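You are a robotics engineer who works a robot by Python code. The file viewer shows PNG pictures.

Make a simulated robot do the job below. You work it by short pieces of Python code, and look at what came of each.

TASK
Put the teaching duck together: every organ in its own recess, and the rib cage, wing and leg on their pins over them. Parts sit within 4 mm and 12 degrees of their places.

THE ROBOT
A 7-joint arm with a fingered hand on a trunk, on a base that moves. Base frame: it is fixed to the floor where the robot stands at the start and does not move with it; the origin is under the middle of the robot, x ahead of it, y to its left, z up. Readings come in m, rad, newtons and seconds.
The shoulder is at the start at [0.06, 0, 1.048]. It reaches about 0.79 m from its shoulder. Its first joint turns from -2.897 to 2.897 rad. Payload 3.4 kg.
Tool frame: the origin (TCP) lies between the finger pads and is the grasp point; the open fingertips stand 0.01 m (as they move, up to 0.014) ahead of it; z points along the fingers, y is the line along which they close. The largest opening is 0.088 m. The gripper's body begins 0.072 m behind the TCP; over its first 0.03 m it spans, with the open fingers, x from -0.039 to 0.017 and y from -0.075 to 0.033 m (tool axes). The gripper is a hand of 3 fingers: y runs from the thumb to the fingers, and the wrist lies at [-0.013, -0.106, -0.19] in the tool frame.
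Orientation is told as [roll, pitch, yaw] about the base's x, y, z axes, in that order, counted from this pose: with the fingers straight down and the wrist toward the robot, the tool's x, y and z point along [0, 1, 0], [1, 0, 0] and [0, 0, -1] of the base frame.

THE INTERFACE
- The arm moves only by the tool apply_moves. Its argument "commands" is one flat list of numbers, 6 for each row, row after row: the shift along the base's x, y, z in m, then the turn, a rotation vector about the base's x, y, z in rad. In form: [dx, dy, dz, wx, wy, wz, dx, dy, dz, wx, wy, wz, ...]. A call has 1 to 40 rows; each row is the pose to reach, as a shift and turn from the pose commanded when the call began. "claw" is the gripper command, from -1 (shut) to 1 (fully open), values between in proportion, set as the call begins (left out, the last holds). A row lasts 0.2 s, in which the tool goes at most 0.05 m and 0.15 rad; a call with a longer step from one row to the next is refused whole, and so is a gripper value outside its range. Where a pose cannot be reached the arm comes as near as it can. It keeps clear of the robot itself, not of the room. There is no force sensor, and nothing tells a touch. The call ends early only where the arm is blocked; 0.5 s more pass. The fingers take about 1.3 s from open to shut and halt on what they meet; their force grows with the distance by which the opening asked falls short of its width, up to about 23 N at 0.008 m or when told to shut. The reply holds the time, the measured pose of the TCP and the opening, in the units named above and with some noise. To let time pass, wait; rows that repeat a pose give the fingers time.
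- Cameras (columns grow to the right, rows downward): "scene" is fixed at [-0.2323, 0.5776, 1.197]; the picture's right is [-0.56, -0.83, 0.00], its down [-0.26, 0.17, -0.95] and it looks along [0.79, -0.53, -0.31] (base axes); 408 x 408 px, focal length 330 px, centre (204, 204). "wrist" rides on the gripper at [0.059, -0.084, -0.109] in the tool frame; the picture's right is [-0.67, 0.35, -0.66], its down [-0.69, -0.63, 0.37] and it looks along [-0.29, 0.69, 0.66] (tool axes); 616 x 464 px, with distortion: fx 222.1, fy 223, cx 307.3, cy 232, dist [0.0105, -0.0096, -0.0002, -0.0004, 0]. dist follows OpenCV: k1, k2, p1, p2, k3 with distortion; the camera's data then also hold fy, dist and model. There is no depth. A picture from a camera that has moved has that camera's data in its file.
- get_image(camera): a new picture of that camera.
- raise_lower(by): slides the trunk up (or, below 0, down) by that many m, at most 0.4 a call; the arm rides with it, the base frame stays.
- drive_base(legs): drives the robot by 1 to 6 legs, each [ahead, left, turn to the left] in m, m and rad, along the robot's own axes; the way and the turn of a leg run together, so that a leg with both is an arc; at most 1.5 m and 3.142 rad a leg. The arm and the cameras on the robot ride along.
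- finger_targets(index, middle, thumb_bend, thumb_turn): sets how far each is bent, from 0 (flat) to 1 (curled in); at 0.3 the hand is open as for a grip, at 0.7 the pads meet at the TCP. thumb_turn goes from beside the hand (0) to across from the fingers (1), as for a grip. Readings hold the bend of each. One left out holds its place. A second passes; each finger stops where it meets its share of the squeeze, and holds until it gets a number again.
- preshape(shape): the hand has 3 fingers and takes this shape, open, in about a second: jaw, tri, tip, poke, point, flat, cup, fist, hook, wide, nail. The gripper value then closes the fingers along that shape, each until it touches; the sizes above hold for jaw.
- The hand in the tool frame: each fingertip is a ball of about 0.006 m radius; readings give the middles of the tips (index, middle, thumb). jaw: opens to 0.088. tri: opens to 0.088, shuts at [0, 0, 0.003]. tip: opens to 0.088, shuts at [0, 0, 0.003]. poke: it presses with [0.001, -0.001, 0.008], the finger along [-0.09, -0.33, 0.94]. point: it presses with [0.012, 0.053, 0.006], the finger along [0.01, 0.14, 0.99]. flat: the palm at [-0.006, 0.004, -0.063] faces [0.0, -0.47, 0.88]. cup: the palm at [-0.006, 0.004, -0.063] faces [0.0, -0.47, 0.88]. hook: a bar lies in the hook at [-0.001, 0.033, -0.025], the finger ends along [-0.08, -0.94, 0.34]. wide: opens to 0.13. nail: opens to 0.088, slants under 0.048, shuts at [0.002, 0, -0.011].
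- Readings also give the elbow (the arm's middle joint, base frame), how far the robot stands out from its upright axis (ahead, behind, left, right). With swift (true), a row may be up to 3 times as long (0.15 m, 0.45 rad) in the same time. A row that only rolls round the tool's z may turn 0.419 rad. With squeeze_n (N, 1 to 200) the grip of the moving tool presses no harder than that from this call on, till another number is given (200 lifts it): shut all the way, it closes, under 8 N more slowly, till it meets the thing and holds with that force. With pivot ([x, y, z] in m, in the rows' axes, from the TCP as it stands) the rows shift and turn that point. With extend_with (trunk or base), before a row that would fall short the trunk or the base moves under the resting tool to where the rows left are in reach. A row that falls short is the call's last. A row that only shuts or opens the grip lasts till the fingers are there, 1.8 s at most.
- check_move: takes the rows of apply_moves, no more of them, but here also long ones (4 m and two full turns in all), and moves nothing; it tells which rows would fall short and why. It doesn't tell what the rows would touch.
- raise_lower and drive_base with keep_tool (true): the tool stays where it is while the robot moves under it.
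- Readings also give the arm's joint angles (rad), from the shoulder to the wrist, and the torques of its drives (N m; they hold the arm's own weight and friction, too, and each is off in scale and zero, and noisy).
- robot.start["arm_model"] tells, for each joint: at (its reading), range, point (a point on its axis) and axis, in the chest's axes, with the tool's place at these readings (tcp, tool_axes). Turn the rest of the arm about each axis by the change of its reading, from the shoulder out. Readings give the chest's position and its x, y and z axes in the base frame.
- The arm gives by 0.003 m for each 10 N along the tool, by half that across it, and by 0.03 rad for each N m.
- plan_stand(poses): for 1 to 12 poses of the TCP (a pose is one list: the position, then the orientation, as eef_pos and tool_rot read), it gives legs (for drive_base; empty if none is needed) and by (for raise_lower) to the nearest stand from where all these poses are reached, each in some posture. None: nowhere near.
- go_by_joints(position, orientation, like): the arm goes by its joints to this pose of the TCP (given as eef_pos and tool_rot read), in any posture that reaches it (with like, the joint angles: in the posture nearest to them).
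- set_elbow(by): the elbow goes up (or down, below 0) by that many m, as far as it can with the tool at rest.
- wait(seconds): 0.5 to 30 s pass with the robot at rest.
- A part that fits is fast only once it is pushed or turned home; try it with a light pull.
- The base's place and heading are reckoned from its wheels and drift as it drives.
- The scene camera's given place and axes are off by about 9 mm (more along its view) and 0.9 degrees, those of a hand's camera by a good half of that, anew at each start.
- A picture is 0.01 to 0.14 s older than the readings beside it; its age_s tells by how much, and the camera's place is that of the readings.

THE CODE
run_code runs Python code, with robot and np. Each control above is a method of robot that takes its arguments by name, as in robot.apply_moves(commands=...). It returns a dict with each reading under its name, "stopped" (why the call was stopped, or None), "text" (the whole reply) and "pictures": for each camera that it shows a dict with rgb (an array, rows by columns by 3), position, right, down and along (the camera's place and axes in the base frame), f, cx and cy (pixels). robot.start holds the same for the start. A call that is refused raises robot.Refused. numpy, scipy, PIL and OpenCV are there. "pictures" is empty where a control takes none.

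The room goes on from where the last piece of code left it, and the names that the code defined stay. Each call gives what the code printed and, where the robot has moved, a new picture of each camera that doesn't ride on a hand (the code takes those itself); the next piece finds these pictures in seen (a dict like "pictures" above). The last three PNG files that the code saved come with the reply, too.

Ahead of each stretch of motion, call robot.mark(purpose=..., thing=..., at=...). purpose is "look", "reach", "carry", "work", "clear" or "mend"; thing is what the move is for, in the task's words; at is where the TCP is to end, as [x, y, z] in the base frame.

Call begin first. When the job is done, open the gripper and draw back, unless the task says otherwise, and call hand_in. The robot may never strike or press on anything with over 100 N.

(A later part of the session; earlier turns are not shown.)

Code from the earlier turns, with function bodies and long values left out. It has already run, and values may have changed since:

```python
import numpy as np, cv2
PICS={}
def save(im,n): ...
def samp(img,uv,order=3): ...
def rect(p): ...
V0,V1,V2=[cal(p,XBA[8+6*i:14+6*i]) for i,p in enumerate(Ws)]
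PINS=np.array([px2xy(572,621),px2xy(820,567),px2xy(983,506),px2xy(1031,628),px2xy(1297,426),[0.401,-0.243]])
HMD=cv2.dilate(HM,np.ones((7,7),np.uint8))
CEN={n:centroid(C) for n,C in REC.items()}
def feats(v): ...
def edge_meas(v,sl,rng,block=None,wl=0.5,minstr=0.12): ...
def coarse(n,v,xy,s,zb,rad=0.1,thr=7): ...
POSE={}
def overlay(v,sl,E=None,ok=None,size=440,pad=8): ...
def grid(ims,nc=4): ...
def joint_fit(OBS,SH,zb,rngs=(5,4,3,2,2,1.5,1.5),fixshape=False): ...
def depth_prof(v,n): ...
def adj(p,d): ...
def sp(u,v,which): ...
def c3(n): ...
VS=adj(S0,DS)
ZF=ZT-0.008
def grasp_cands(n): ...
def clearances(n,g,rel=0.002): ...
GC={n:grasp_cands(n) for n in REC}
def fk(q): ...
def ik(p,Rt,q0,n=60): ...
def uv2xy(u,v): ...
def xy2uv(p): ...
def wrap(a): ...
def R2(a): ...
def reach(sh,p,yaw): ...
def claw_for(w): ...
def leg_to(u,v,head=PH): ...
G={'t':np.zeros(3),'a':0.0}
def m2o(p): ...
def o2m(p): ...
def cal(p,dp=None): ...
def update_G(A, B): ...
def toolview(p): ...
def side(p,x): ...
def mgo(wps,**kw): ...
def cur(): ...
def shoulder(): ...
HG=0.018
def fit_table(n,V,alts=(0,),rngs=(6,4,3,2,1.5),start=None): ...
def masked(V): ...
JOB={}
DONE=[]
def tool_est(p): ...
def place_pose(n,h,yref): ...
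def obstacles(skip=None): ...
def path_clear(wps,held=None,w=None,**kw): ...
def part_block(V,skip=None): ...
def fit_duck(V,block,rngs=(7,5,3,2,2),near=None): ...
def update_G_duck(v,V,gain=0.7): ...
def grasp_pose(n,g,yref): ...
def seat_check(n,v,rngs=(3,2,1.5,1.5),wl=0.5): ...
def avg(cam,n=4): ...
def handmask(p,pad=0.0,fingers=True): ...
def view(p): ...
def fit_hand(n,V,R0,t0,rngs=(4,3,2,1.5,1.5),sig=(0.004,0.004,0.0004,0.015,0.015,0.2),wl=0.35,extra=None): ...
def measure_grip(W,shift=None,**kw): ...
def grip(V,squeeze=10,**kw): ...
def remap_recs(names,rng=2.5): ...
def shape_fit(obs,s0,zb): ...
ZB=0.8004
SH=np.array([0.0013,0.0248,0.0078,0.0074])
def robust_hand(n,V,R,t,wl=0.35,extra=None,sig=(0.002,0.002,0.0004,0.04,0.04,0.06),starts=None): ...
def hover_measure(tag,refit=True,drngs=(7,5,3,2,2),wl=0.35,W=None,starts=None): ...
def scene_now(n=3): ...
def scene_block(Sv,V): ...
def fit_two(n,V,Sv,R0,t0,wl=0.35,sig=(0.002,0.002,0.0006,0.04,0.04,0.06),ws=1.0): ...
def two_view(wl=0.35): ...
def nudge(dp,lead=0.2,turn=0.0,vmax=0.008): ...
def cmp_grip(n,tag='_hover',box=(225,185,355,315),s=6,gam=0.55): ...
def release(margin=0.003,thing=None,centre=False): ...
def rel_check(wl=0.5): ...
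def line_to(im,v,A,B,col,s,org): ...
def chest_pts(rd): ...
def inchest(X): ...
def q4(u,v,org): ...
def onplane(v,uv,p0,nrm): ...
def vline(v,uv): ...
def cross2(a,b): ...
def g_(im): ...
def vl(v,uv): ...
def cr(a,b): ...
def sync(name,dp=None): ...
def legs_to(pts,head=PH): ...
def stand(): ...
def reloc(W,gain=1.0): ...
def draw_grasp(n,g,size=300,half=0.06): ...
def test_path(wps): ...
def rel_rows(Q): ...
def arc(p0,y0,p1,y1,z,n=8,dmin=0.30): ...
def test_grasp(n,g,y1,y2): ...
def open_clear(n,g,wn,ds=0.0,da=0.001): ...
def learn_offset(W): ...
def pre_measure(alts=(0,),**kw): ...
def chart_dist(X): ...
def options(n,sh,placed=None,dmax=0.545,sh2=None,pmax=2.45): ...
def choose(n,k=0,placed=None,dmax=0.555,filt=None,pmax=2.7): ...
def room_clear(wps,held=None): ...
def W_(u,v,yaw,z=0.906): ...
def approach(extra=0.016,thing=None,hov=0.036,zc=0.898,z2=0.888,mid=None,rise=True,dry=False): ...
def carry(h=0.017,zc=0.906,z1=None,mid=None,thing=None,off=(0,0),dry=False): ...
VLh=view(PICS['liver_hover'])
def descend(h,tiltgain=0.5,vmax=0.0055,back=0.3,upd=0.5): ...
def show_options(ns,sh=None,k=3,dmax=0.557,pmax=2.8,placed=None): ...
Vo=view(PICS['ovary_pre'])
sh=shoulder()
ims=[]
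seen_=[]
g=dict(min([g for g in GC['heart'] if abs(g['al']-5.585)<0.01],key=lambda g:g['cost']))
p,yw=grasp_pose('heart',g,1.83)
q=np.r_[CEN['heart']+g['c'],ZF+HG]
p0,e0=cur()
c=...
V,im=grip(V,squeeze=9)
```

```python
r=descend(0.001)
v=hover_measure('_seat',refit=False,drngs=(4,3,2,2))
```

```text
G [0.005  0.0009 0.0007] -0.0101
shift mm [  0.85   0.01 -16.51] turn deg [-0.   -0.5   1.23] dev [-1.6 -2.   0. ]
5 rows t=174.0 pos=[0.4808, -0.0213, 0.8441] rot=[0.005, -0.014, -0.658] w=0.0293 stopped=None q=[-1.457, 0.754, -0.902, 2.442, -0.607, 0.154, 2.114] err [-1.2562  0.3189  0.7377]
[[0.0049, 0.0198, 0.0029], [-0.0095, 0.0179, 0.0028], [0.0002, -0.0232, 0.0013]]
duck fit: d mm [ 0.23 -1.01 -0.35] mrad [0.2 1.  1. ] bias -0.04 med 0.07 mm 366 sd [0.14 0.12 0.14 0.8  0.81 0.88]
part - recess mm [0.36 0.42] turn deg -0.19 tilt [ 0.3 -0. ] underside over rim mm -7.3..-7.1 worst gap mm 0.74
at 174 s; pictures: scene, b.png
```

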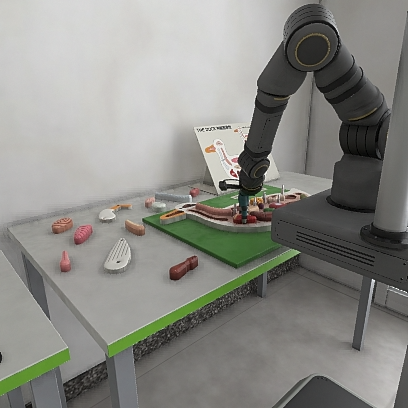

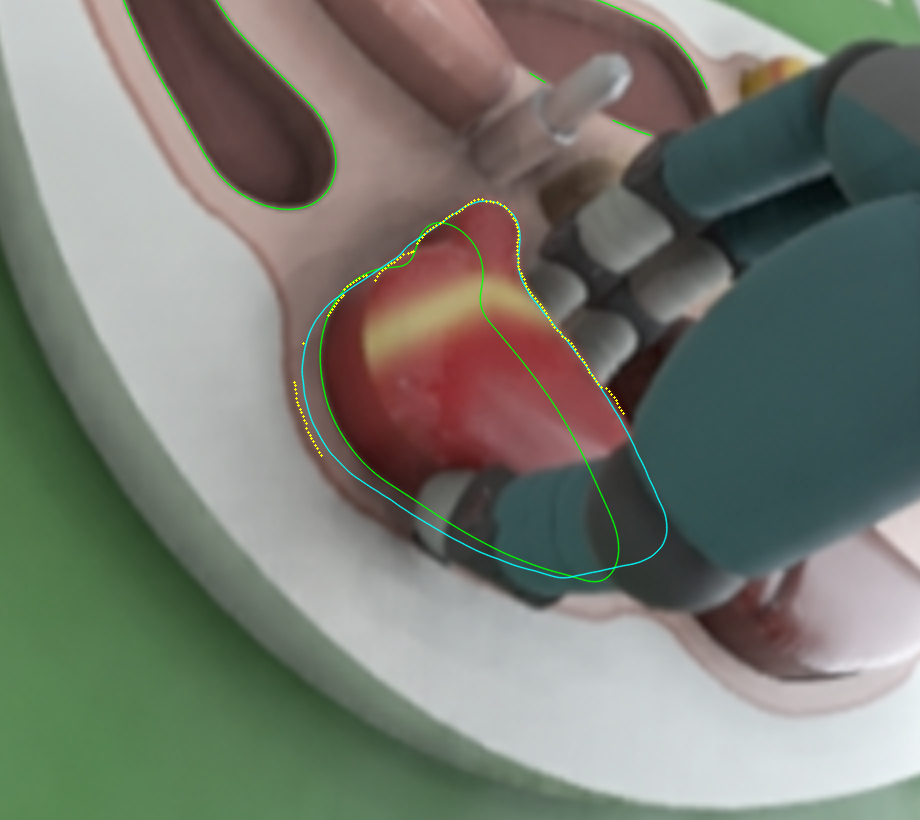

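```python
release(margin=0.002);save(rel_check(0.3),'c.png')
def test_job():
    n,g=JOB['n'],JOB['g'];p,yw=grasp_pose(n,g,JOB['y1']);q=np.r_[CEN[n]+g['c'],ZF+HG];p0,e0=cur();y2=JOB['y2']
    c=test_path([(p0+[0,0,0.055],e0)]+arc(p0,e0[2],p,yw,0.9)+[(p+[0,0,0.07],[0,0,yw]),(p,[0,0,yw]),(p+[0,0,0.075],[0,0,yw])]+arc(p,yw,q,y2,0.906)+[(q+[0,0,0.065],[0,0,y2]),(q,[0,0,y2])])
    print(c.split('\n')[0]);return c.startswith('every')
choose('kidney',pmax=2.85,filt=lambda o:abs(o[1]['al']-3.28)<0.2)
assert test_job()
r=approach()
V,im=pre_measure(alts=(0,np.pi));save(im,'b.png')
```

```text
t=175.2 pos=[0.4808, -0.0213, 0.8444] rot=[0.005, -0.012, -0.658] w=0.0421 stopped=None q=[-1.457, 0.752, -0.904, 2.442, -0.607, 0.154, 2.114]
[[0.0056, 0.0272, 0.003], [-0.0084, 0.0271, 0.0027], [0.0002, -0.0293, 0.0036]]
duck fit: d mm [ 0.2  -0.94 -0.31] mrad [0.3 0.6 0.9] bias -0.03 med 0.07 mm 366 sd [0.14 0.12 0.14 0.8  0.81 0.89]
heart seat: mm [ 0.2  0.1 -0.1] deg [-0.4  0.5  0.9] 31
kidney al 3.28 s -0.006 |c| 0.006 w 0.015 cost 2.0 dif 0.0008 yaws 0.44 -3.00 wrist 0.32 0.53 clear 0.0267 [-0.38  0.45  0.08] {'pin': 0.0267}
every row is in reach
clearances mm {'liver': 5.6, 'heart': 0.6} {'chart': 320, 'by': 0, 'wall': 488}
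13 rows t=178.2 pos=[0.3822, 0.2461, 0.8545] rot=[-0.003, -0.003, 0.428] w=0.0421 stopped=None q=[-1.868, 0.756, -0.798, 2.164, -0.876, 0.042, 1.897] err [-0.6219  0.7591 -0.5801]
elbow [0.1261, 0.068, 1.283] chest z 1.109
aim offset mm [-0.5  0.3 -0.3]
kidney fit [(np.float64(0.23), [0.3702, 0.2531, -2.8411]), (np.float64(0.96), [0.373, 0.2484, 0.327])] moved mm [-1.7 -0.2  1.9]
at 178 s; pictures: scene, c.png, a.png, b.png
```

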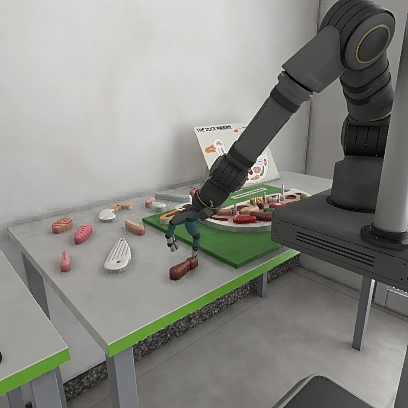

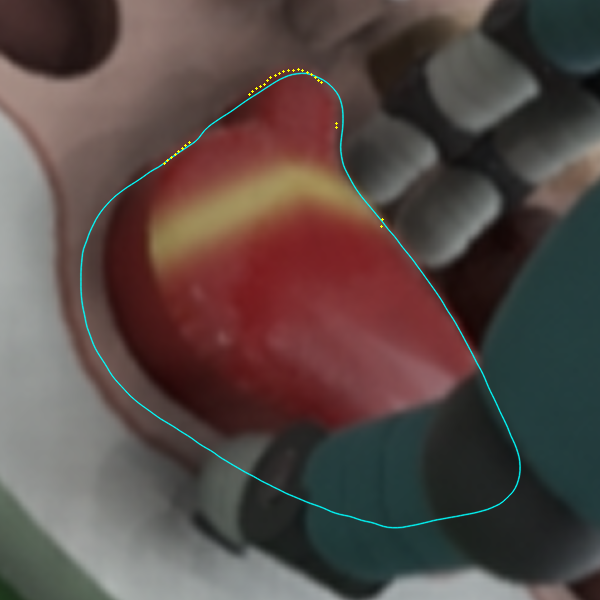

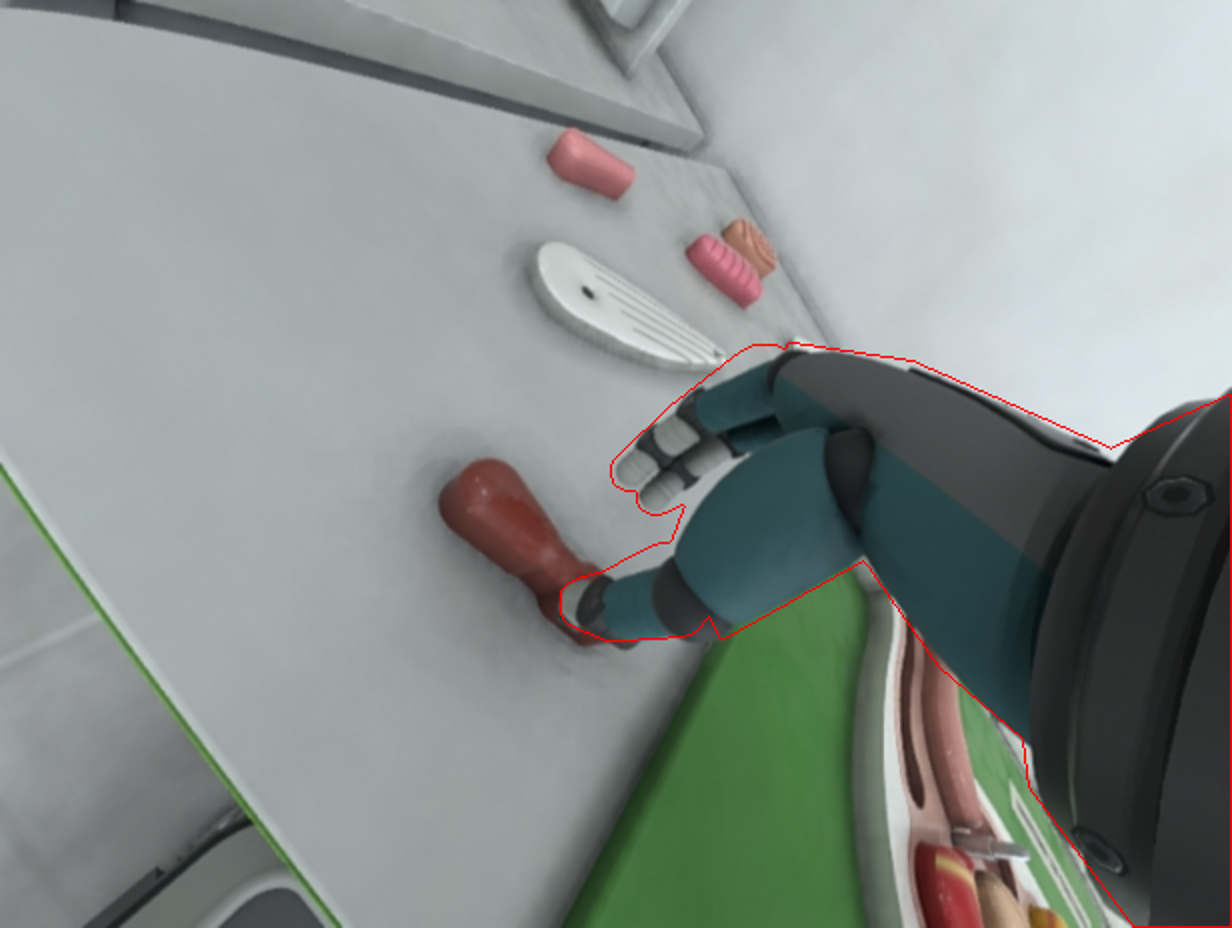

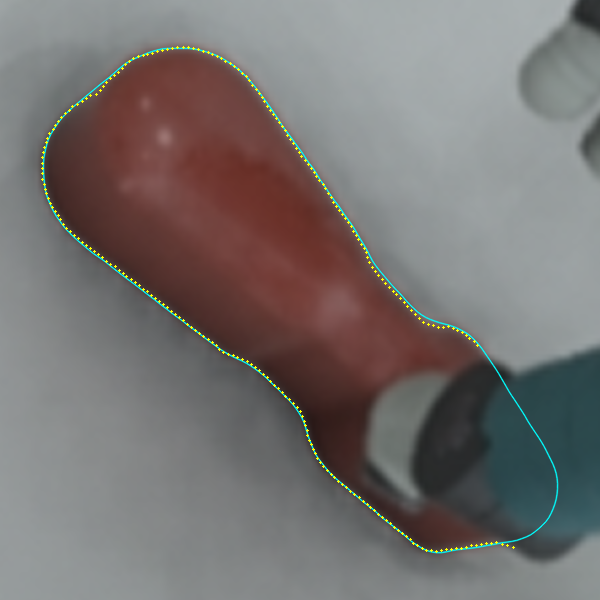

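```python
cs=sorted([g for g in GC['kidney'] if abs(g['al']-3.28)<0.15 and -0.0035<g['s']<0.005],key=lambda g:g['cost'])
for g in cs[:6]: print(np.round([g['al'],g['s'],g['w'],g['cost'],g['dif'],*g['ns']],4))
JOB['g']=cs[0]
V,im=grip(V,squeeze=10);save(im,'c.png')
r=carry(off=(0.001,-0.0005))
v=hover_measure('_hover')
```

```text
[ 3.1416  0.004   0.0176  3.9531  0.0023 -0.1266  0.0465 -0.1703]
[ 3.1416  0.002   0.017   4.2314  0.002  -0.1217  0.042  -0.212 ]
3 rows t=179.2 pos=[0.3768, 0.2535, 0.818] rot=[0.001, -0.002, 0.29] w=0.0421 stopped=None q=[-1.813, 0.883, -0.686, 2.051, -0.757, 0.136, 1.981] err [-0.1999 -0.555  -1.167 ]
t=181.0 pos=[0.3765, 0.2535, 0.818] rot=[0.001, 0.0, 0.292] w=0.0137 stopped=None q=[-1.815, 0.883, -0.688, 2.053, -0.757, 0.134, 1.981] [[0.005, 0.0127, 0.0039], [-0.0086, 0.0116, 0.0028], [-0.0004, -0.0139, 0.0015]] expected w 0.0176
in hand: d mm [-0.77 -0.96 -0.14] deg [ 0.13 -0.04  1.53] grow px -0.02 med 0.11 202 of 325
part origin in tool mm [-4.7 -1.1 17.5]
clearances mm {'pins': 11.2, 'oviduct': 11.1} {'chart': 167, 'by': 5, 'wall': 287}
31 rows t=187.8 pos=[0.6043, -0.2561, 0.8591] rot=[0.001, -0.002, 3.108] w=0.0124 stopped=None q=[0.021, 1.325, -0.792, 0.915, 0.543, 1.744, 2.662] err [ 0.6081 -0.1507 -0.9591]
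[[0.0054, 0.0122, 0.0018], [-0.0091, 0.0114, 0.0036], [0.0007, -0.0156, 0.0021]] elbow [0.4475, -0.1152, 1.1526]
score 0.53 in-hand change mm [ 1.1 -1.   0.2] deg [-1.3 -2.3 -0.3] | px 0.34 med 0.21 202 of 325
duck fit: d mm [-1.1   1.2   0.54] mrad [ 0.1  0.1 -0.2] bias 0.02 med 0.08 mm 368 sd [0.15 0.12 0.17 0.92 0.97 0.87]
part - recess mm [ 1.51 -0.38] turn deg -0.18 tilt [-2.1  1.4] underside over rim mm 7.8..10.5 worst gap mm -0.33
at 188 s; pictures: scene, c.png, b.png
```

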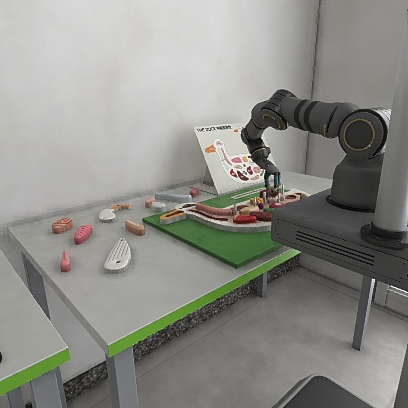

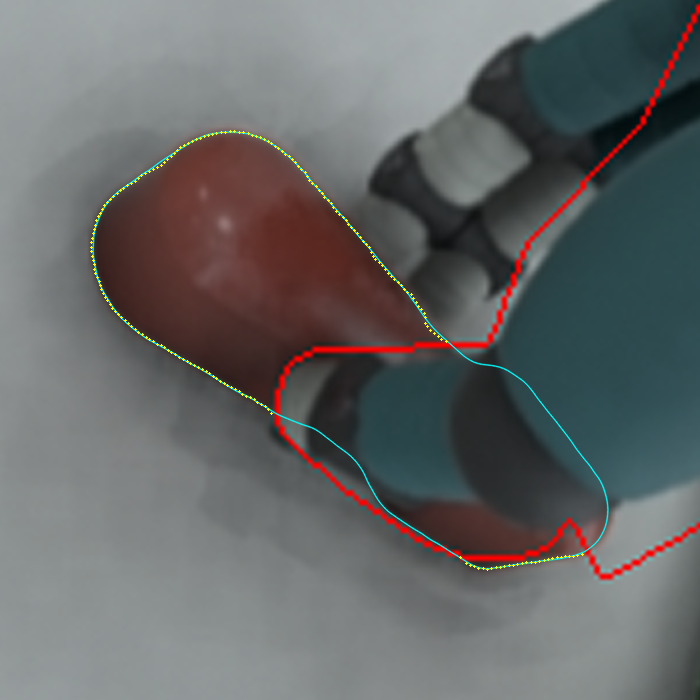

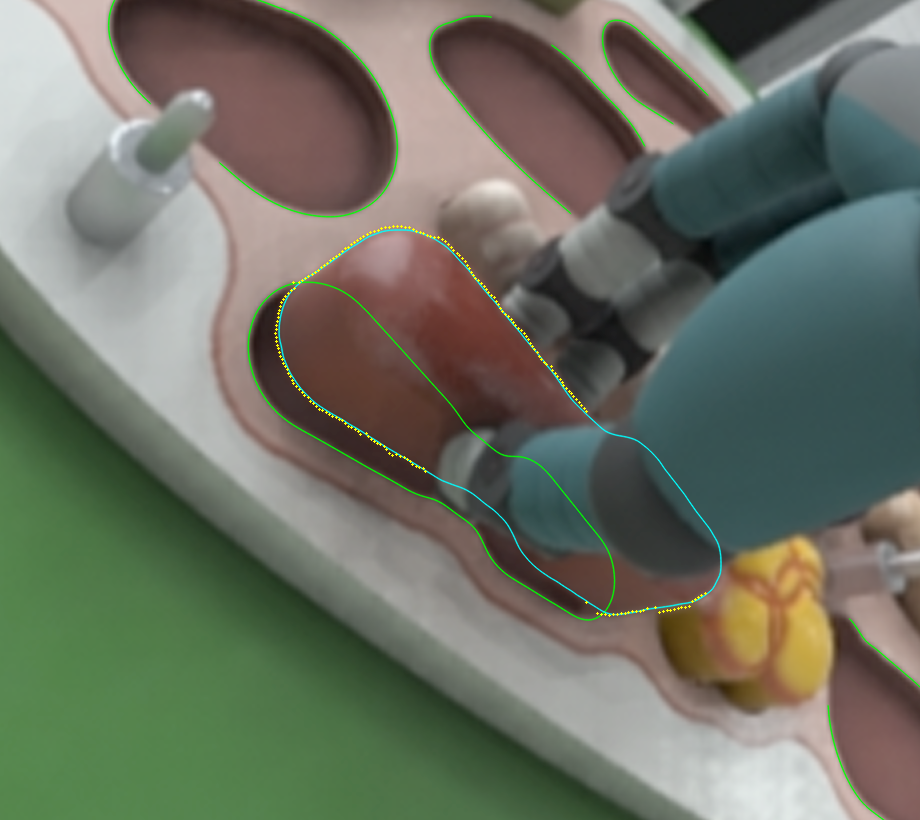

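```python
r=descend(0.0003)
v=hover_measure('_seat',refit=False,drngs=(4,3,2,2))
```

```text
G [0.0055 0.0002 0.0005] -0.01
shift mm [ -1.34   0.5  -16.16] turn deg [0.72 1.06 0.18] dev [-0.5  1.2 -0. ]
4 rows t=189.9 pos=[0.6008, -0.2554, 0.8446] rot=[-0.009, -0.016, 3.105] w=0.0124 stopped=None q=[0.038, 1.367, -0.777, 0.887, 0.55, 1.738, 2.669] err [-1.5577  0.0324  0.698 ]
[[0.0054, 0.0122, 0.0018], [-0.0091, 0.0114, 0.0036], [0.0007, -0.0156, 0.0021]]
duck fit: d mm [-0.57  0.56 -0.6 ] mrad [-0.9 -0.   2. ] bias 0.03 med 0.07 mm 305 sd [0.17 0.12 0.16 0.96 0.93 0.98]
part - recess mm [-0.95  0.6 ] turn deg -0.17 tilt [-1.3  0.9] underside over rim mm -7.8..-6.2 worst gap mm 0.19
at 190 s; pictures: scene, b.png
```

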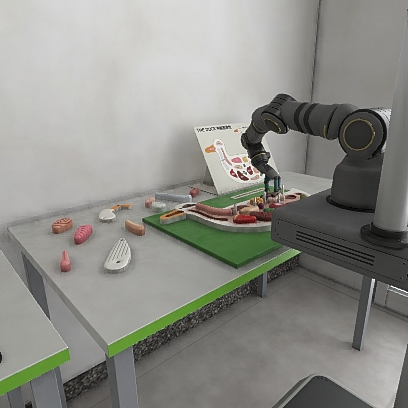

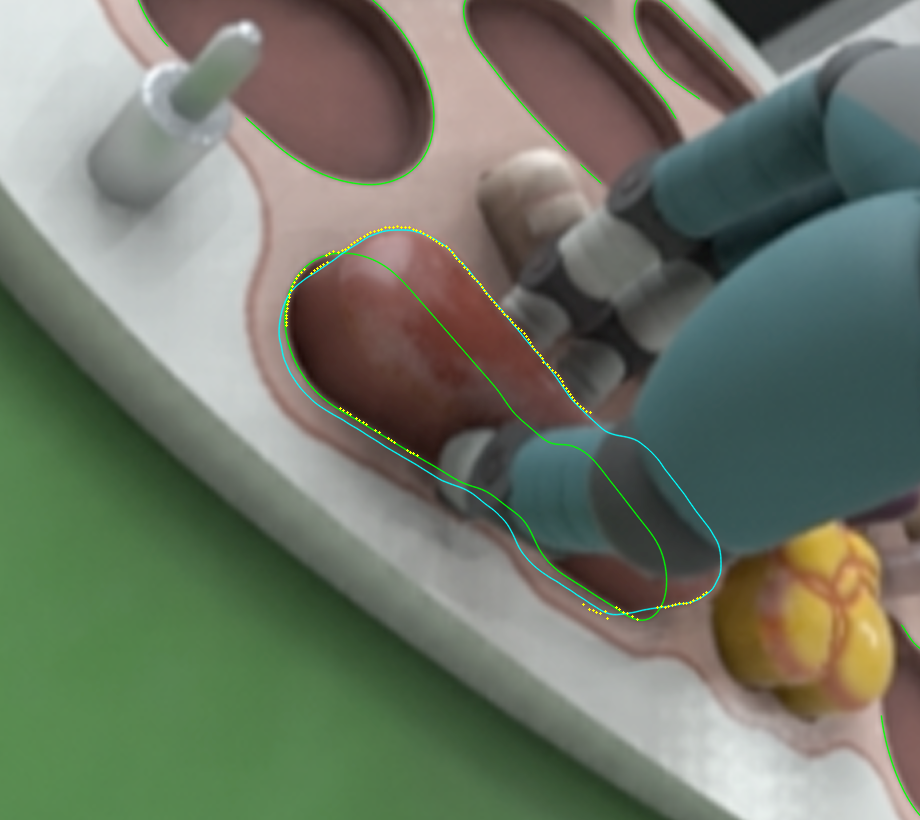

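```python
release(margin=0.002);save(rel_check(0.3),'c.png')
ims=[]
def vw(k):
    v=view(PICS[k]);return v
def multi(n,views,alts):
    best=[]
    for da in alts:
        P_=POSE[n].copy();POSE[n]=P_+[0,0,da]
        import io,contextlib
        with contextlib.redirect_stdout(io.StringIO()): y,D=joint_fit([(n,v) for v in views],SH,ZB,rngs=(6,5,4,3,2,1.5),fixshape=True)
        sc=np.mean([np.minimum(np.where(ok,abs(((E-sl['u'])*sl['n']).sum(1)),1.5),1.5)[(samp(v.get('hm',HMD),sl['u'],0)==0) if 'dist' in v else slice(None)].mean() for _,v,sl,E,ok,w in D])
        best.append((sc,POSE[n].copy(),D));POSE[n]=P_
    best.sort(key=lambda b:b[0]);print(n,[(round(float(b[0]),2),round(float(wrap(b[1][2])),2)) for b in best]);POSE[n]=best[0][1];POSE[n][2]=wrap(POSE[n][2]);print('  ',POSE[n])
    return [overlay(v,sl,E,ok,300) for _,v,sl,E,ok,w in best[0][2]]
Vk,Vo,Vh=vw('kidney_pre'),vw('ovary_pre'),vw('heart_pre')
ims+=multi('tongue',[Vk,Vh],(0,np.pi))+multi('lung',[Vk,Vo],(0,np.pi))+multi('intestine',[VS],(0,np.pi))+multi('pancreas',[Vo,V0],(0,))
ims+=multi('brain',[V0,V1],(0,0.5,-0.5,np.pi,np.pi+0.5,np.pi-0.5))+multi('egg',[V0,V1],np.arange(6)*np.pi/3)+multi('cloaca',[V1,VLh],(0,np.pi))
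save(grid(ims,5),'a.png')
```

```text
t=191.5 pos=[0.6025, -0.2544, 0.8443] rot=[-0.009, -0.016, 3.105] w=0.025 stopped=None q=[0.04, 1.368, -0.775, 0.876, 0.55, 1.745, 2.672]
[[0.0052, 0.0189, 0.0027], [-0.0092, 0.0171, 0.0025], [0.0007, -0.0191, 0.0031]]
duck fit: d mm [-0.98 -0.22 -0.11] mrad [-0.6  0.4  1.2] bias 0.02 med 0.07 mm 316 sd [0.17 0.12 0.16 0.94 0.93 0.98]
kidney seat: mm [-0.2  0.1  0.5] deg [-0.6 -0.2 -0.2] 43
tongue [(0.64, -2.03), (0.91, 1.05)]
   [ 0.5652  0.4763 -2.03  ]
lung [(0.25, 0.99), (0.72, -2.37)]
   [0.7159 0.3986 0.9916]
intestine [(0.13, -2.52), (0.32, 0.63)]
   [ 0.8252  0.431  -2.5223]
pancreas [(0.65, -1.59)]
   [ 0.6679  0.2547 -1.5939]
brain [(0.23, 0.63), (0.23, 0.63), (0.23, 0.63), (0.5, -2.94), (0.51, -2.94), (0.51, -2.94)]
   [0.871  0.1114 0.6278]
egg [(0.5, 1.51), (0.5, 1.51), (0.77, -1.61), (0.77, -1.6), (0.86, -0.89), (0.89, 2.19)]
   [0.799  0.1086 1.5116]
cloaca [(0.63, 2.45), (0.83, -0.71)]
   [ 0.8791 -0.0905  2.4523]
at 191 s; pictures: scene, c.png, a.png
```

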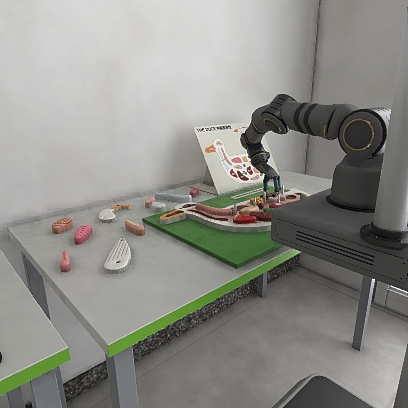

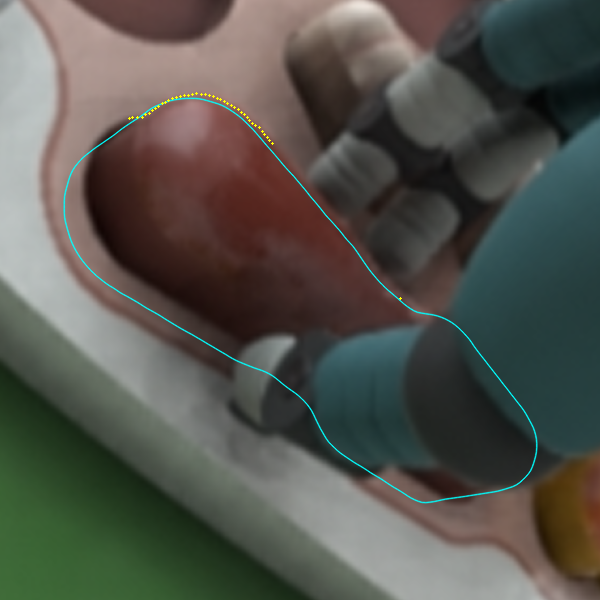

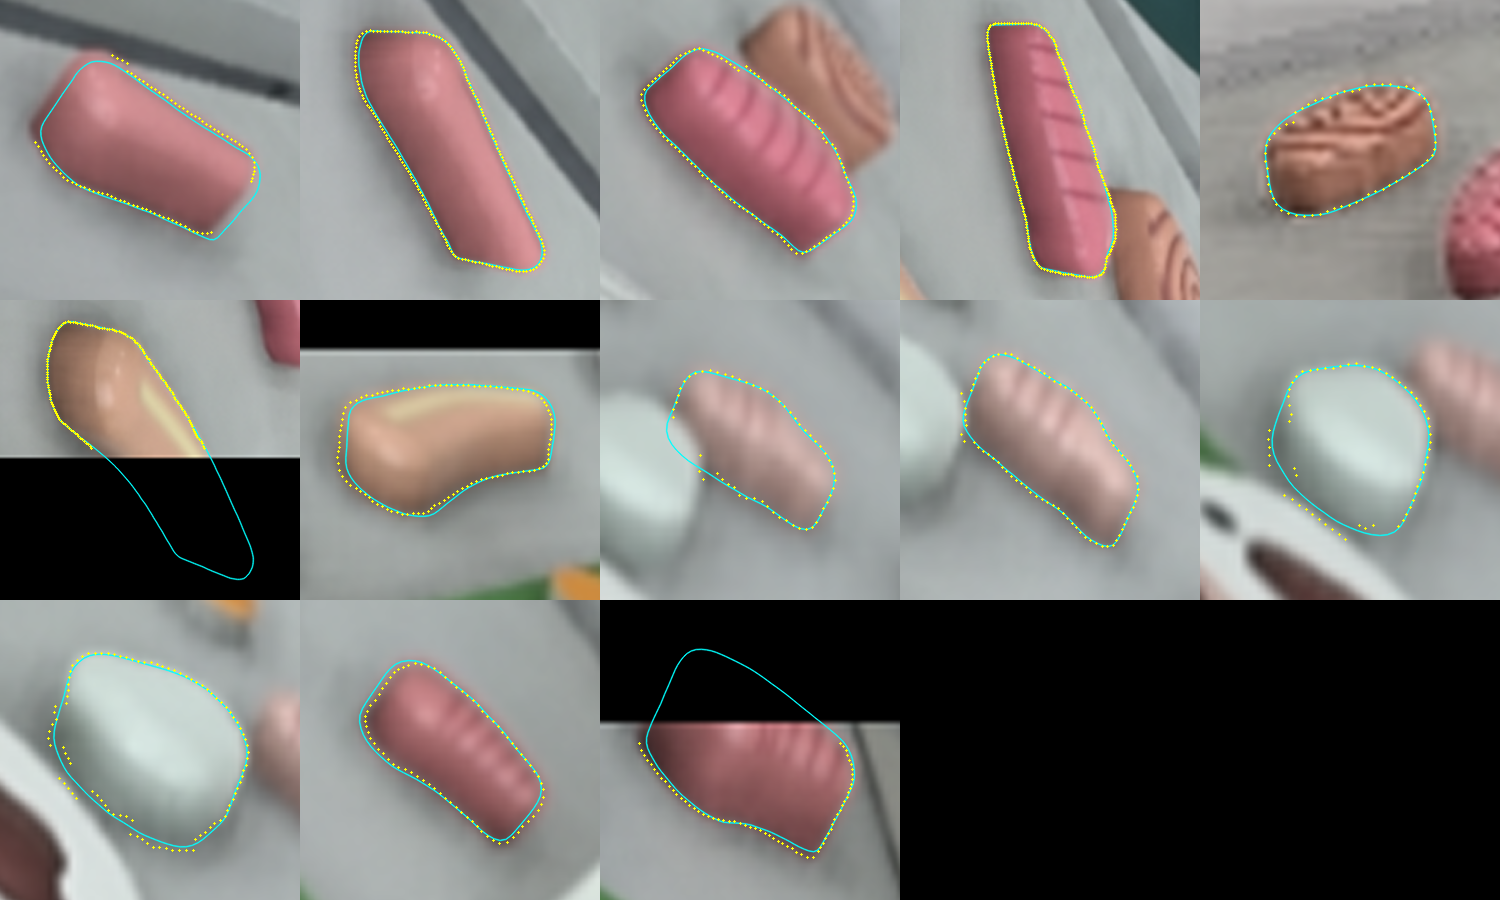

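```python
import inspect, time
rest=['tongue','brain','trachea','lung','egg','cloaca','intestine','pancreas']
for n in rest: print(n,np.round(xy2uv(np.array(POSE[n][:2])),3),np.round(xy2uv(CEN[n]),3), 'rot %.2f'%POSE[n][2])
print(stand(), shoulder(), G)
for uv in [(-0.05,0.10),(-0.08,0.15),(-0.08,0.05)]:
    print('---',uv)
    sh=uv2xy(uv[0]+0.061,uv[1])
    for n in rest:
        o=options(n,sh,DONE,dmax=0.557,pmax=2.8)
        print(n,[('%.1f al %.2f y %.2f %.2f d %.2f %.2f'%(x[0],x[1]['al'],*x[2:6])) for x in o[:1]])
save(seen['scene']['rgb'],'a.png') if 'scene' in seen else None
```

```text
tongue [0.324 0.435] [0.364 0.067] rot -2.03
brain [0.576 0.031] [ 0.395 -0.013] rot 0.63
trachea [ 0.558 -0.069] [0.277 0.004] rot 0.36
lung [0.463 0.337] [ 0.257 -0.117] rot 0.99
egg [0.505 0.039] [ 0.214 -0.347] rot 1.51
cloaca [ 0.556 -0.17 ] [ 0.201 -0.4  ] rot 2.45
intestine [0.575 0.354] [ 0.159 -0.282] rot -2.52
pancreas [0.395 0.201] [ 0.105 -0.234] rot -1.59
(array([-0.1967, -0.0992]), np.float64(0.141), 1.1093) [ 0.1843 -0.1171] {'t': array([0.0055, 0.0002, 0.0005]), 'a': np.float64(-0.0100375128840391)}
--- (-0.05, 0.1)
tongue ['6.1 al 0.35 y -1.68 0.35 d 0.55 0.26']
brain ['1.2 al 0.00 y 0.63 0.00 d 0.49 0.30']
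trachea ['7.3 al 4.75 y -1.17 -1.54 d 0.51 0.26']
lung ['1.4 al 0.14 y 1.13 0.14 d 0.43 0.27']
egg ['1.9 al 5.17 y 0.39 -1.12 d 0.41 0.38']
cloaca ['5.5 al 4.47 y 0.64 -1.82 d 0.55 0.46']
intestine ['2.7 al 3.28 y 0.76 -3.00 d 0.52 0.45']
pancreas ['3.2 al 0.35 y -1.24 0.35 d 0.40 0.37']
--- (-0.08, 0.15)
tongue ['4.3 al 0.35 y -1.68 0.35 d 0.53 0.30']
brain ['1.2 al 0.00 y 0.63 -0.00 d 0.54 0.35']
trachea ['4.1 al 4.89 y -1.03 -1.40 d 0.53 0.27']
lung ['1.5 al 0.14 y 1.13 0.14 d 0.45 0.33']
egg ['1.9 al 5.17 y 0.39 -1.12 d 0.45 0.44']
cloaca []
intestine ['2.7 al 3.28 y 0.76 -3.00 d 0.53 0.50']
pancreas ['3.1 al 0.35 y -1.24 0.35 d 0.41 0.42']
--- (-0.08, 0.05)
tongue ['6.3 al 1.88 y -0.15 1.88 d 0.47 0.42']
brain ['1.2 al 0.00 y 0.63 0.00 d 0.51 0.31']
trachea ['4.3 al 4.89 y -1.03 -1.40 d 0.51 0.28']
lung ['6.5 al 0.21 y 1.20 0.21 d 0.49 0.26']
egg ['1.9 al 5.17 y 0.39 -1.12 d 0.43 0.35']
cloaca ['5.5 al 4.47 y 0.64 -1.82 d 0.55 0.44']
intestine []
pancreas ['3.2 al 0.35 y -1.24 0.35 d 0.46 0.32']
at 191 s; pictures: a.png
```

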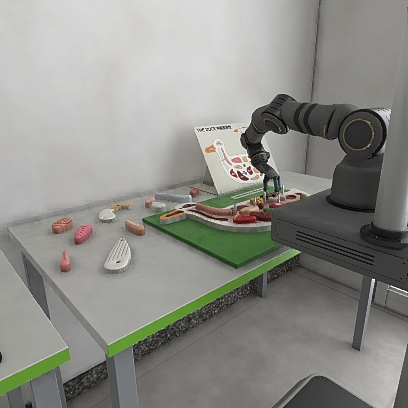

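```python
best=[]
for u in np.arange(-0.11,-0.029,0.01):
    for v in np.arange(0.04,0.161,0.01):
        sh=uv2xy(u+0.061,v);cs=[]
        for n in rest:
            o=options(n,sh,DONE+[m for m in rest if m!=n and n in('pancreas',) ],dmax=0.552,pmax=2.75)
            cs.append(o[0][0] if o else 99)
        best.append((sum(cs),u,v,np.round(cs,1)))
best.sort(key=lambda b:b[0])
print(rest)
for b in best[:14]: print('%.1f u %.2f v %.2f'%b[:3],b[3])
print([np.round(xy2uv(p),3) for p in PINS])
```

```text
['tongue', 'brain', 'trachea', 'lung', 'egg', 'cloaca', 'intestine', 'pancreas']
27.7 u -0.06 v 0.08 [6.4 1.2 5.  1.7 1.9 5.5 2.7 3.2]
28.4 u -0.06 v 0.09 [6.4 1.2 5.  1.4 1.9 6.5 2.7 3.2]
28.6 u -0.07 v 0.07 [6.3 1.2 4.3 2.5 1.9 6.5 2.8 3.2]
29.7 u -0.05 v 0.09 [6.4 1.2 7.3 1.4 1.9 5.5 2.7 3.2]
30.3 u -0.05 v 0.10 [6.1 1.2 7.3 1.4 1.9 6.5 2.7 3.2]
30.6 u -0.05 v 0.08 [6.4 1.2 7.1 3.4 1.9 4.6 2.7 3.2]
30.7 u -0.06 v 0.07 [6.3 1.2 5.1 4.9 1.9 5.3 2.8 3.2]
31.0 u -0.07 v 0.06 [6.3 1.2 4.3 5.6 1.9 5.5 3.  3.2]
33.6 u -0.04 v 0.10 [ 6.4  1.2 11.4  1.4  1.9  5.3  2.7  3.2]
34.0 u -0.04 v 0.09 [ 6.4  1.2 11.5  2.5  1.9  4.6  2.7  3.2]
34.5 u -0.04 v 0.11 [ 6.4  1.2 11.4  1.5  1.9  6.2  2.7  3.2]
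34.8 u -0.04 v 0.12 [ 6.4  1.2 11.4  1.5  1.9  6.5  2.7  3.2]
36.9 u -0.04 v 0.08 [ 6.4  1.2 11.5  5.6  1.9  4.3  2.7  3.3]
117.8 u -0.09 v 0.16 [ 4.3  1.3  4.   1.5  1.9 99.   2.8  3. ]
[array([ 0.221, -0.06 ]), array([ 0.228, -0.161]), array([ 0.243, -0.229]), array([ 0.192, -0.242]), array([ 0.257, -0.358]), array([ 0.061, -0.254])]
at 191 s; pictures: none, as the robot has not moved
```

```python
show_options(rest,sh=uv2xy(-0.06+0.061,0.085),k=2,dmax=0.556)
print(list(PICS.keys()))
```

```text
tongue cost 6.4 al 1.88 w 0.069 yaws -0.15 1.88 wrist 0.428 0.412 clear 0.1609
tongue cost 7.2 al 5.03 w 0.070 yaws 3.00 -1.26 wrist 0.545 0.343 clear 0.1531
brain cost 1.2 al 0.00 w 0.028 yaws 0.63 0.00 wrist 0.501 0.304 clear 0.1492
brain cost 2.0 al 0.35 w 0.028 yaws 0.98 0.35 wrist 0.534 0.323 clear 0.1463
trachea cost 5.0 al 4.82 w 0.013 yaws -1.10 -1.47 wrist 0.506 0.263 clear 0.0026
lung cost 1.4 al 0.14 w 0.037 yaws 1.13 0.14 wrist 0.446 0.265 clear 0.0045
egg cost 1.9 al 5.17 w 0.057 yaws 0.39 -1.12 wrist 0.414 0.375 clear 0.0047
egg cost 2.6 al 0.21 w 0.043 yaws 1.72 0.21 wrist 0.534 0.458 clear 0.0053
cloaca cost 5.5 al 4.47 w 0.025 yaws 0.64 -1.82 wrist 0.555 0.454 clear 0.0326
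intestine cost 2.7 al 3.28 w 0.046 yaws 0.76 -3.00 wrist 0.535 0.439 clear 0.0048
pancreas cost 3.2 al 0.35 w 0.023 yaws -1.24 0.35 wrist 0.421 0.356 clear 0.0136
pancreas cost 4.5 al 3.42 w 0.021 yaws 1.83 -2.86 wrist 0.419 0.357 clear 0.0131
['S0', 'W0', 'W1', 'W2', 'spleen_pre', 'afterdrive1', 'cecum_pre', 'cecum_grip', 'cecum_hover', 'cecum_low', 'cecum_seat', 'cecum_rel', 'spleen_pre2', 'spleen_grip', 'spleen_hover', 'spleen_seat', 'spleen_rel', 'esoph_pre', 'esoph_grip', 'esoph_hover', 'esoph_low', 'esoph_seat', 'esoph_rel', 'liver_pre', 'liver_grip', 'liver_hover', 'liver_seat', 'liver_rel', 'drive2', 'oviduct_pre', 'oviduct_grip', 'oviduct_hover', 'oviduct_seat', 'oviduct_rel', 'stomach_pre', 'stomach_grip', 'stomach_hover', 'stomach_seat', 'stomach_rel', 'gizzard_pre', 'gizzard_grip', 'gizzard_hover', 'gizzard_seat', 'gizzard_rel', 'drive3', 'gall_pre', 'gall_grip', 'gall_hover', 'gall_seat', 'gall_rel', 'ovary_pre', 'ovary_grip', 'ovary_hover', 'ovary_seat', 'ovary_rel', 'heart_pre', 'heart_grip', 'heart_hover', 'heart_seat', 'heart_rel', 'kidney_pre', 'kidney_grip', 'kidney_hover', 'kidney_seat', 'kidney_rel']
at 191 s; pictures: a.png
```

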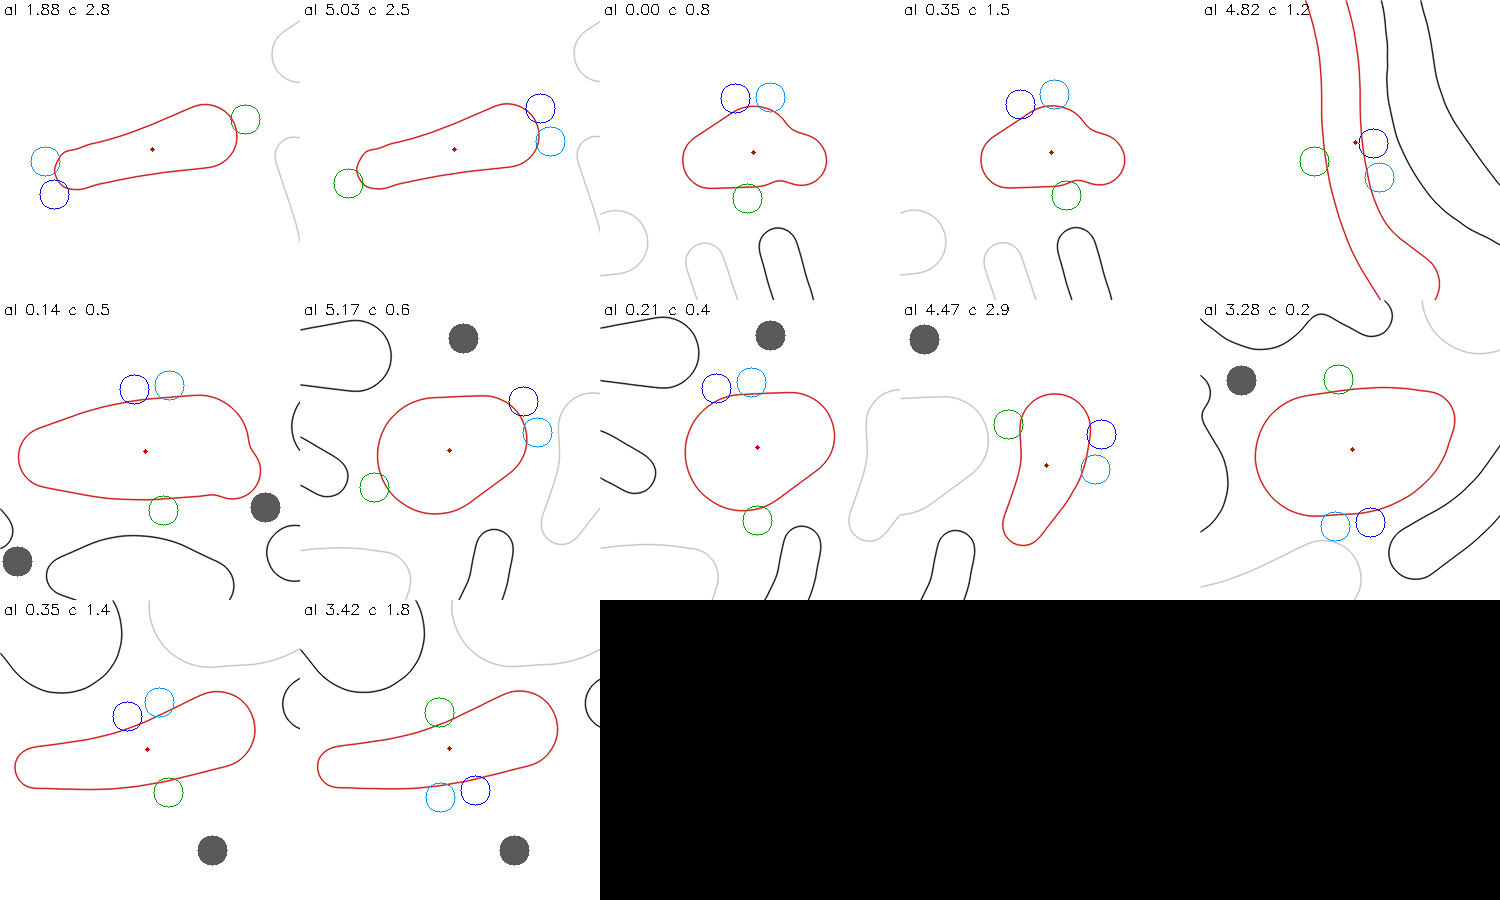

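```python
sh=uv2xy(-0.08+0.061,0.145);pl=list(DONE)
for n in ['egg','intestine','pancreas','lung','trachea','brain','tongue']:
    o=options(n,sh,pl,dmax=0.556,pmax=2.8);pick=[]
    for x in o:
        if all(abs(wrap(x[1]['al']-p[1]['al']))>0.3 for p in pick): pick.append(x)
    for x in pick[:3]: print(n,'cost %.1f al %.2f w %.3f yaws %.2f %.2f wrist %.3f %.3f clear %.4f'%(x[0],x[1]['al'],x[1]['w'],*x[2:]))
    pl.append(n)
for uv in [(-0.08,-0.05),(-0.10,-0.10),(-0.06,0.0)]:
  o=options('cloaca',uv2xy(uv[0]+0.061,uv[1]),pl,dmax=0.556,pmax=2.8);pick=[]
  for x in o:
        if all(abs(wrap(x[1]['al']-p[1]['al']))>0.3 for p in pick): pick.append(x)
  for x in pick[:3]: print(uv,'cloaca cost %.1f al %.2f w %.3f yaws %.2f %.2f wrist %.3f %.3f clear %.4f'%(x[0],x[1]['al'],x[1]['w'],*x[2:]))
```

```text
egg cost 1.9 al 5.17 w 0.057 yaws 0.39 -1.12 wrist 0.449 0.438 clear 0.0047
egg cost 4.1 al 3.70 w 0.043 yaws -1.07 -2.58 wrist 0.470 0.540 clear 0.0035
egg cost 4.1 al 0.00 w 0.044 yaws 1.51 -0.00 wrist 0.554 0.501 clear 0.0032
intestine cost 2.7 al 3.28 w 0.046 yaws 0.76 -3.00 wrist 0.535 0.500 clear 0.0048
pancreas cost 3.1 al 0.35 w 0.023 yaws -1.24 0.35 wrist 0.412 0.417 clear 0.0136
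pancreas cost 4.6 al 3.42 w 0.021 yaws 1.83 -2.86 wrist 0.441 0.418 clear 0.0131
lung cost 1.5 al 0.14 w 0.037 yaws 1.13 0.14 wrist 0.448 0.327 clear 0.0045
trachea cost 4.1 al 4.89 w 0.013 yaws -1.03 -1.40 wrist 0.526 0.271 clear 0.0034
brain cost 1.2 al 0.00 w 0.028 yaws 0.63 -0.00 wrist 0.537 0.346 clear 0.1492
brain cost 2.9 al 4.75 w 0.053 yaws -0.91 -1.54 wrist 0.530 0.413 clear 0.1467
tongue cost 4.3 al 0.35 w 0.016 yaws -1.68 0.35 wrist 0.534 0.303 clear 0.1662
tongue cost 6.4 al 1.88 w 0.069 yaws -0.15 1.88 wrist 0.390 0.451 clear 0.1609
tongue cost 6.9 al 3.42 w 0.017 yaws 1.39 -2.86 wrist 0.371 0.490 clear 0.1604
(-0.08, -0.05) cloaca cost 6.0 al 2.86 w 0.058 yaws -0.97 -3.42 wrist 0.518 0.497 clear 0.0047
(-0.08, -0.05) cloaca cost 7.7 al 4.47 w 0.026 yaws 0.64 -1.82 wrist 0.510 0.362 clear 0.0031
(-0.08, -0.05) cloaca cost 11.6 al 4.82 w 0.024 yaws 0.99 -1.47 wrist 0.543 0.334 clear 0.0012
(-0.1, -0.1) cloaca cost 6.2 al 2.86 w 0.058 yaws -0.97 -3.42 wrist 0.537 0.474 clear 0.0047
(-0.1, -0.1) cloaca cost 7.8 al 4.47 w 0.026 yaws 0.64 -1.82 wrist 0.515 0.345 clear 0.0031
(-0.1, -0.1) cloaca cost 11.6 al 4.82 w 0.024 yaws 0.99 -1.47 wrist 0.546 0.314 clear 0.0012
(-0.06, 0.0) cloaca cost 5.8 al 2.86 w 0.058 yaws -0.97 -3.42 wrist 0.504 0.525 clear 0.0047
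(-0.06, 0.0) cloaca cost 7.7 al 4.47 w 0.026 yaws 0.64 -1.82 wrist 0.511 0.386 clear 0.0031
(-0.06, 0.0) cloaca cost 11.6 al 4.82 w 0.024 yaws 0.99 -1.47 wrist 0.545 0.361 clear 0.0012
at 191 s; pictures: none, as the robot has not moved
```

```python
def lst(n,uv,pl,k=3,dmax=0.556):
  o=options(n,uv2xy(uv[0]+0.061,uv[1]),pl,dmax=dmax,pmax=2.8);pick=[]
  for x in o:
        if all(abs(wrap(x[1]['al']-p[1]['al']))>0.2 for p in pick): pick.append(x)
  for x in pick[:k]: print(uv,n,'cost %.1f (%.1f) al %.2f w %.3f yaws %.2f %.2f wrist %.3f %.3f clear %.4f'%(x[0],x[1]['cost'],x[1]['al'],x[1]['w'],*x[2:]))
  return pick[:k]
ims=[]
for x in lst('egg',(-0.08,0.145),DONE+['cloaca']): ims.append(draw_grasp('egg',x[1]))
for uv in [(-0.08,-0.05),(-0.07,0.0),(-0.07,0.03)]:
    for x in lst('cloaca',uv,DONE): 
        if uv[1]==-0.05: ims.append(draw_grasp('cloaca',x[1]))
for x in lst('trachea',(-0.08,0.145),DONE): ims.append(draw_grasp('trachea',x[1]))
for x in lst('tongue',(-0.08,0.145),DONE): ims.append(draw_grasp('tongue',x[1]))
for uv in [(-0.07,0.0),(-0.07,0.03)]:
  for n in ['trachea','brain','egg']: lst(n,uv,DONE+['cloaca'],k=2)
save(grid(ims,5),'a.png')
```

```text
(-0.08, 0.145) egg cost 4.1 (1.3) al 3.70 w 0.043 yaws -1.07 -2.58 wrist 0.470 0.540 clear 0.0035
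(-0.08, 0.145) egg cost 4.1 (0.9) al 0.00 w 0.044 yaws 1.51 -0.00 wrist 0.554 0.501 clear 0.0032
(-0.08, 0.145) egg cost 4.3 (2.1) al 5.38 w 0.055 yaws 0.60 -0.91 wrist 0.467 0.440 clear 0.0036
(-0.08, -0.05) cloaca cost 4.2 (1.7) al 4.61 w 0.025 yaws 0.78 -1.68 wrist 0.525 0.348 clear 0.0346
(-0.08, -0.05) cloaca cost 5.3 (2.0) al 4.82 w 0.024 yaws 0.99 -1.47 wrist 0.543 0.334 clear 0.0358
(-0.08, -0.05) cloaca cost 6.0 (2.5) al 2.86 w 0.058 yaws -0.97 -3.42 wrist 0.518 0.497 clear 0.0047
(-0.07, 0.0) cloaca cost 4.3 (1.7) al 4.61 w 0.025 yaws 0.78 -1.68 wrist 0.535 0.379 clear 0.0346
(-0.07, 0.0) cloaca cost 5.3 (2.0) al 4.82 w 0.024 yaws 0.99 -1.47 wrist 0.554 0.367 clear 0.0358
(-0.07, 0.0) cloaca cost 5.8 (2.5) al 2.86 w 0.058 yaws -0.97 -3.42 wrist 0.513 0.530 clear 0.0047
(-0.07, 0.03) cloaca cost 4.3 (1.7) al 4.61 w 0.025 yaws 0.78 -1.68 wrist 0.549 0.403 clear 0.0346
(-0.07, 0.03) cloaca cost 5.8 (2.5) al 2.86 w 0.058 yaws -0.97 -3.42 wrist 0.519 0.555 clear 0.0047
(-0.07, 0.03) cloaca cost 6.5 (3.9) al 4.40 w 0.026 yaws 0.57 -1.88 wrist 0.528 0.420 clear 0.0317
(-0.08, 0.145) trachea cost 4.1 (1.1) al 4.89 w 0.013 yaws -1.03 -1.40 wrist 0.526 0.271 clear 0.0034
(-0.08, 0.145) tongue cost 4.3 (2.1) al 0.35 w 0.016 yaws -1.68 0.35 wrist 0.534 0.303 clear 0.1662
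(-0.08, 0.145) tongue cost 6.4 (2.8) al 1.88 w 0.069 yaws -0.15 1.88 wrist 0.390 0.451 clear 0.1609
(-0.08, 0.145) tongue cost 6.9 (3.6) al 3.42 w 0.017 yaws 1.39 -2.86 wrist 0.371 0.490 clear 0.1604
(-0.07, 0.0) trachea cost 4.5 (1.1) al 4.89 w 0.013 yaws -1.03 -1.40 wrist 0.503 0.283 clear 0.0034
(-0.07, 0.0) trachea cost 11.8 (3.9) al 4.68 w 0.013 yaws -1.24 -1.61 wrist 0.538 0.318 clear 0.0013
(-0.07, 0.0) brain cost 1.2 (0.8) al 0.00 w 0.028 yaws 0.63 0.00 wrist 0.499 0.299 clear 0.1492
(-0.07, 0.0) brain cost 1.8 (1.4) al 0.28 w 0.028 yaws 0.91 0.28 wrist 0.521 0.305 clear 0.1465
(-0.07, 0.0) egg cost 2.4 (0.4) al 0.21 w 0.043 yaws 1.72 0.21 wrist 0.526 0.379 clear 0.0053
(-0.07, 0.0) egg cost 3.5 (0.5) al 3.21 w 0.043 yaws -1.56 -3.07 wrist 0.530 0.471 clear 0.0047
(-0.07, 0.03) trachea cost 4.4 (1.1) al 4.89 w 0.013 yaws -1.03 -1.40 wrist 0.502 0.273 clear 0.0034
(-0.07, 0.03) trachea cost 11.7 (3.9) al 4.68 w 0.013 yaws -1.24 -1.61 wrist 0.537 0.309 clear 0.0013
(-0.07, 0.03) brain cost 1.2 (0.8) al 0.00 w 0.028 yaws 0.63 0.00 wrist 0.502 0.302 clear 0.1492
(-0.07, 0.03) brain cost 1.8 (1.4) al 0.28 w 0.028 yaws 0.91 0.28 wrist 0.525 0.310 clear 0.1465
(-0.07, 0.03) egg cost 2.4 (0.4) al 0.21 w 0.043 yaws 1.72 0.21 wrist 0.531 0.408 clear 0.0053
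(-0.07, 0.03) egg cost 3.4 (0.5) al 3.21 w 0.043 yaws -1.56 -3.07 wrist 0.523 0.492 clear 0.0047
at 191 s; pictures: a.png
```

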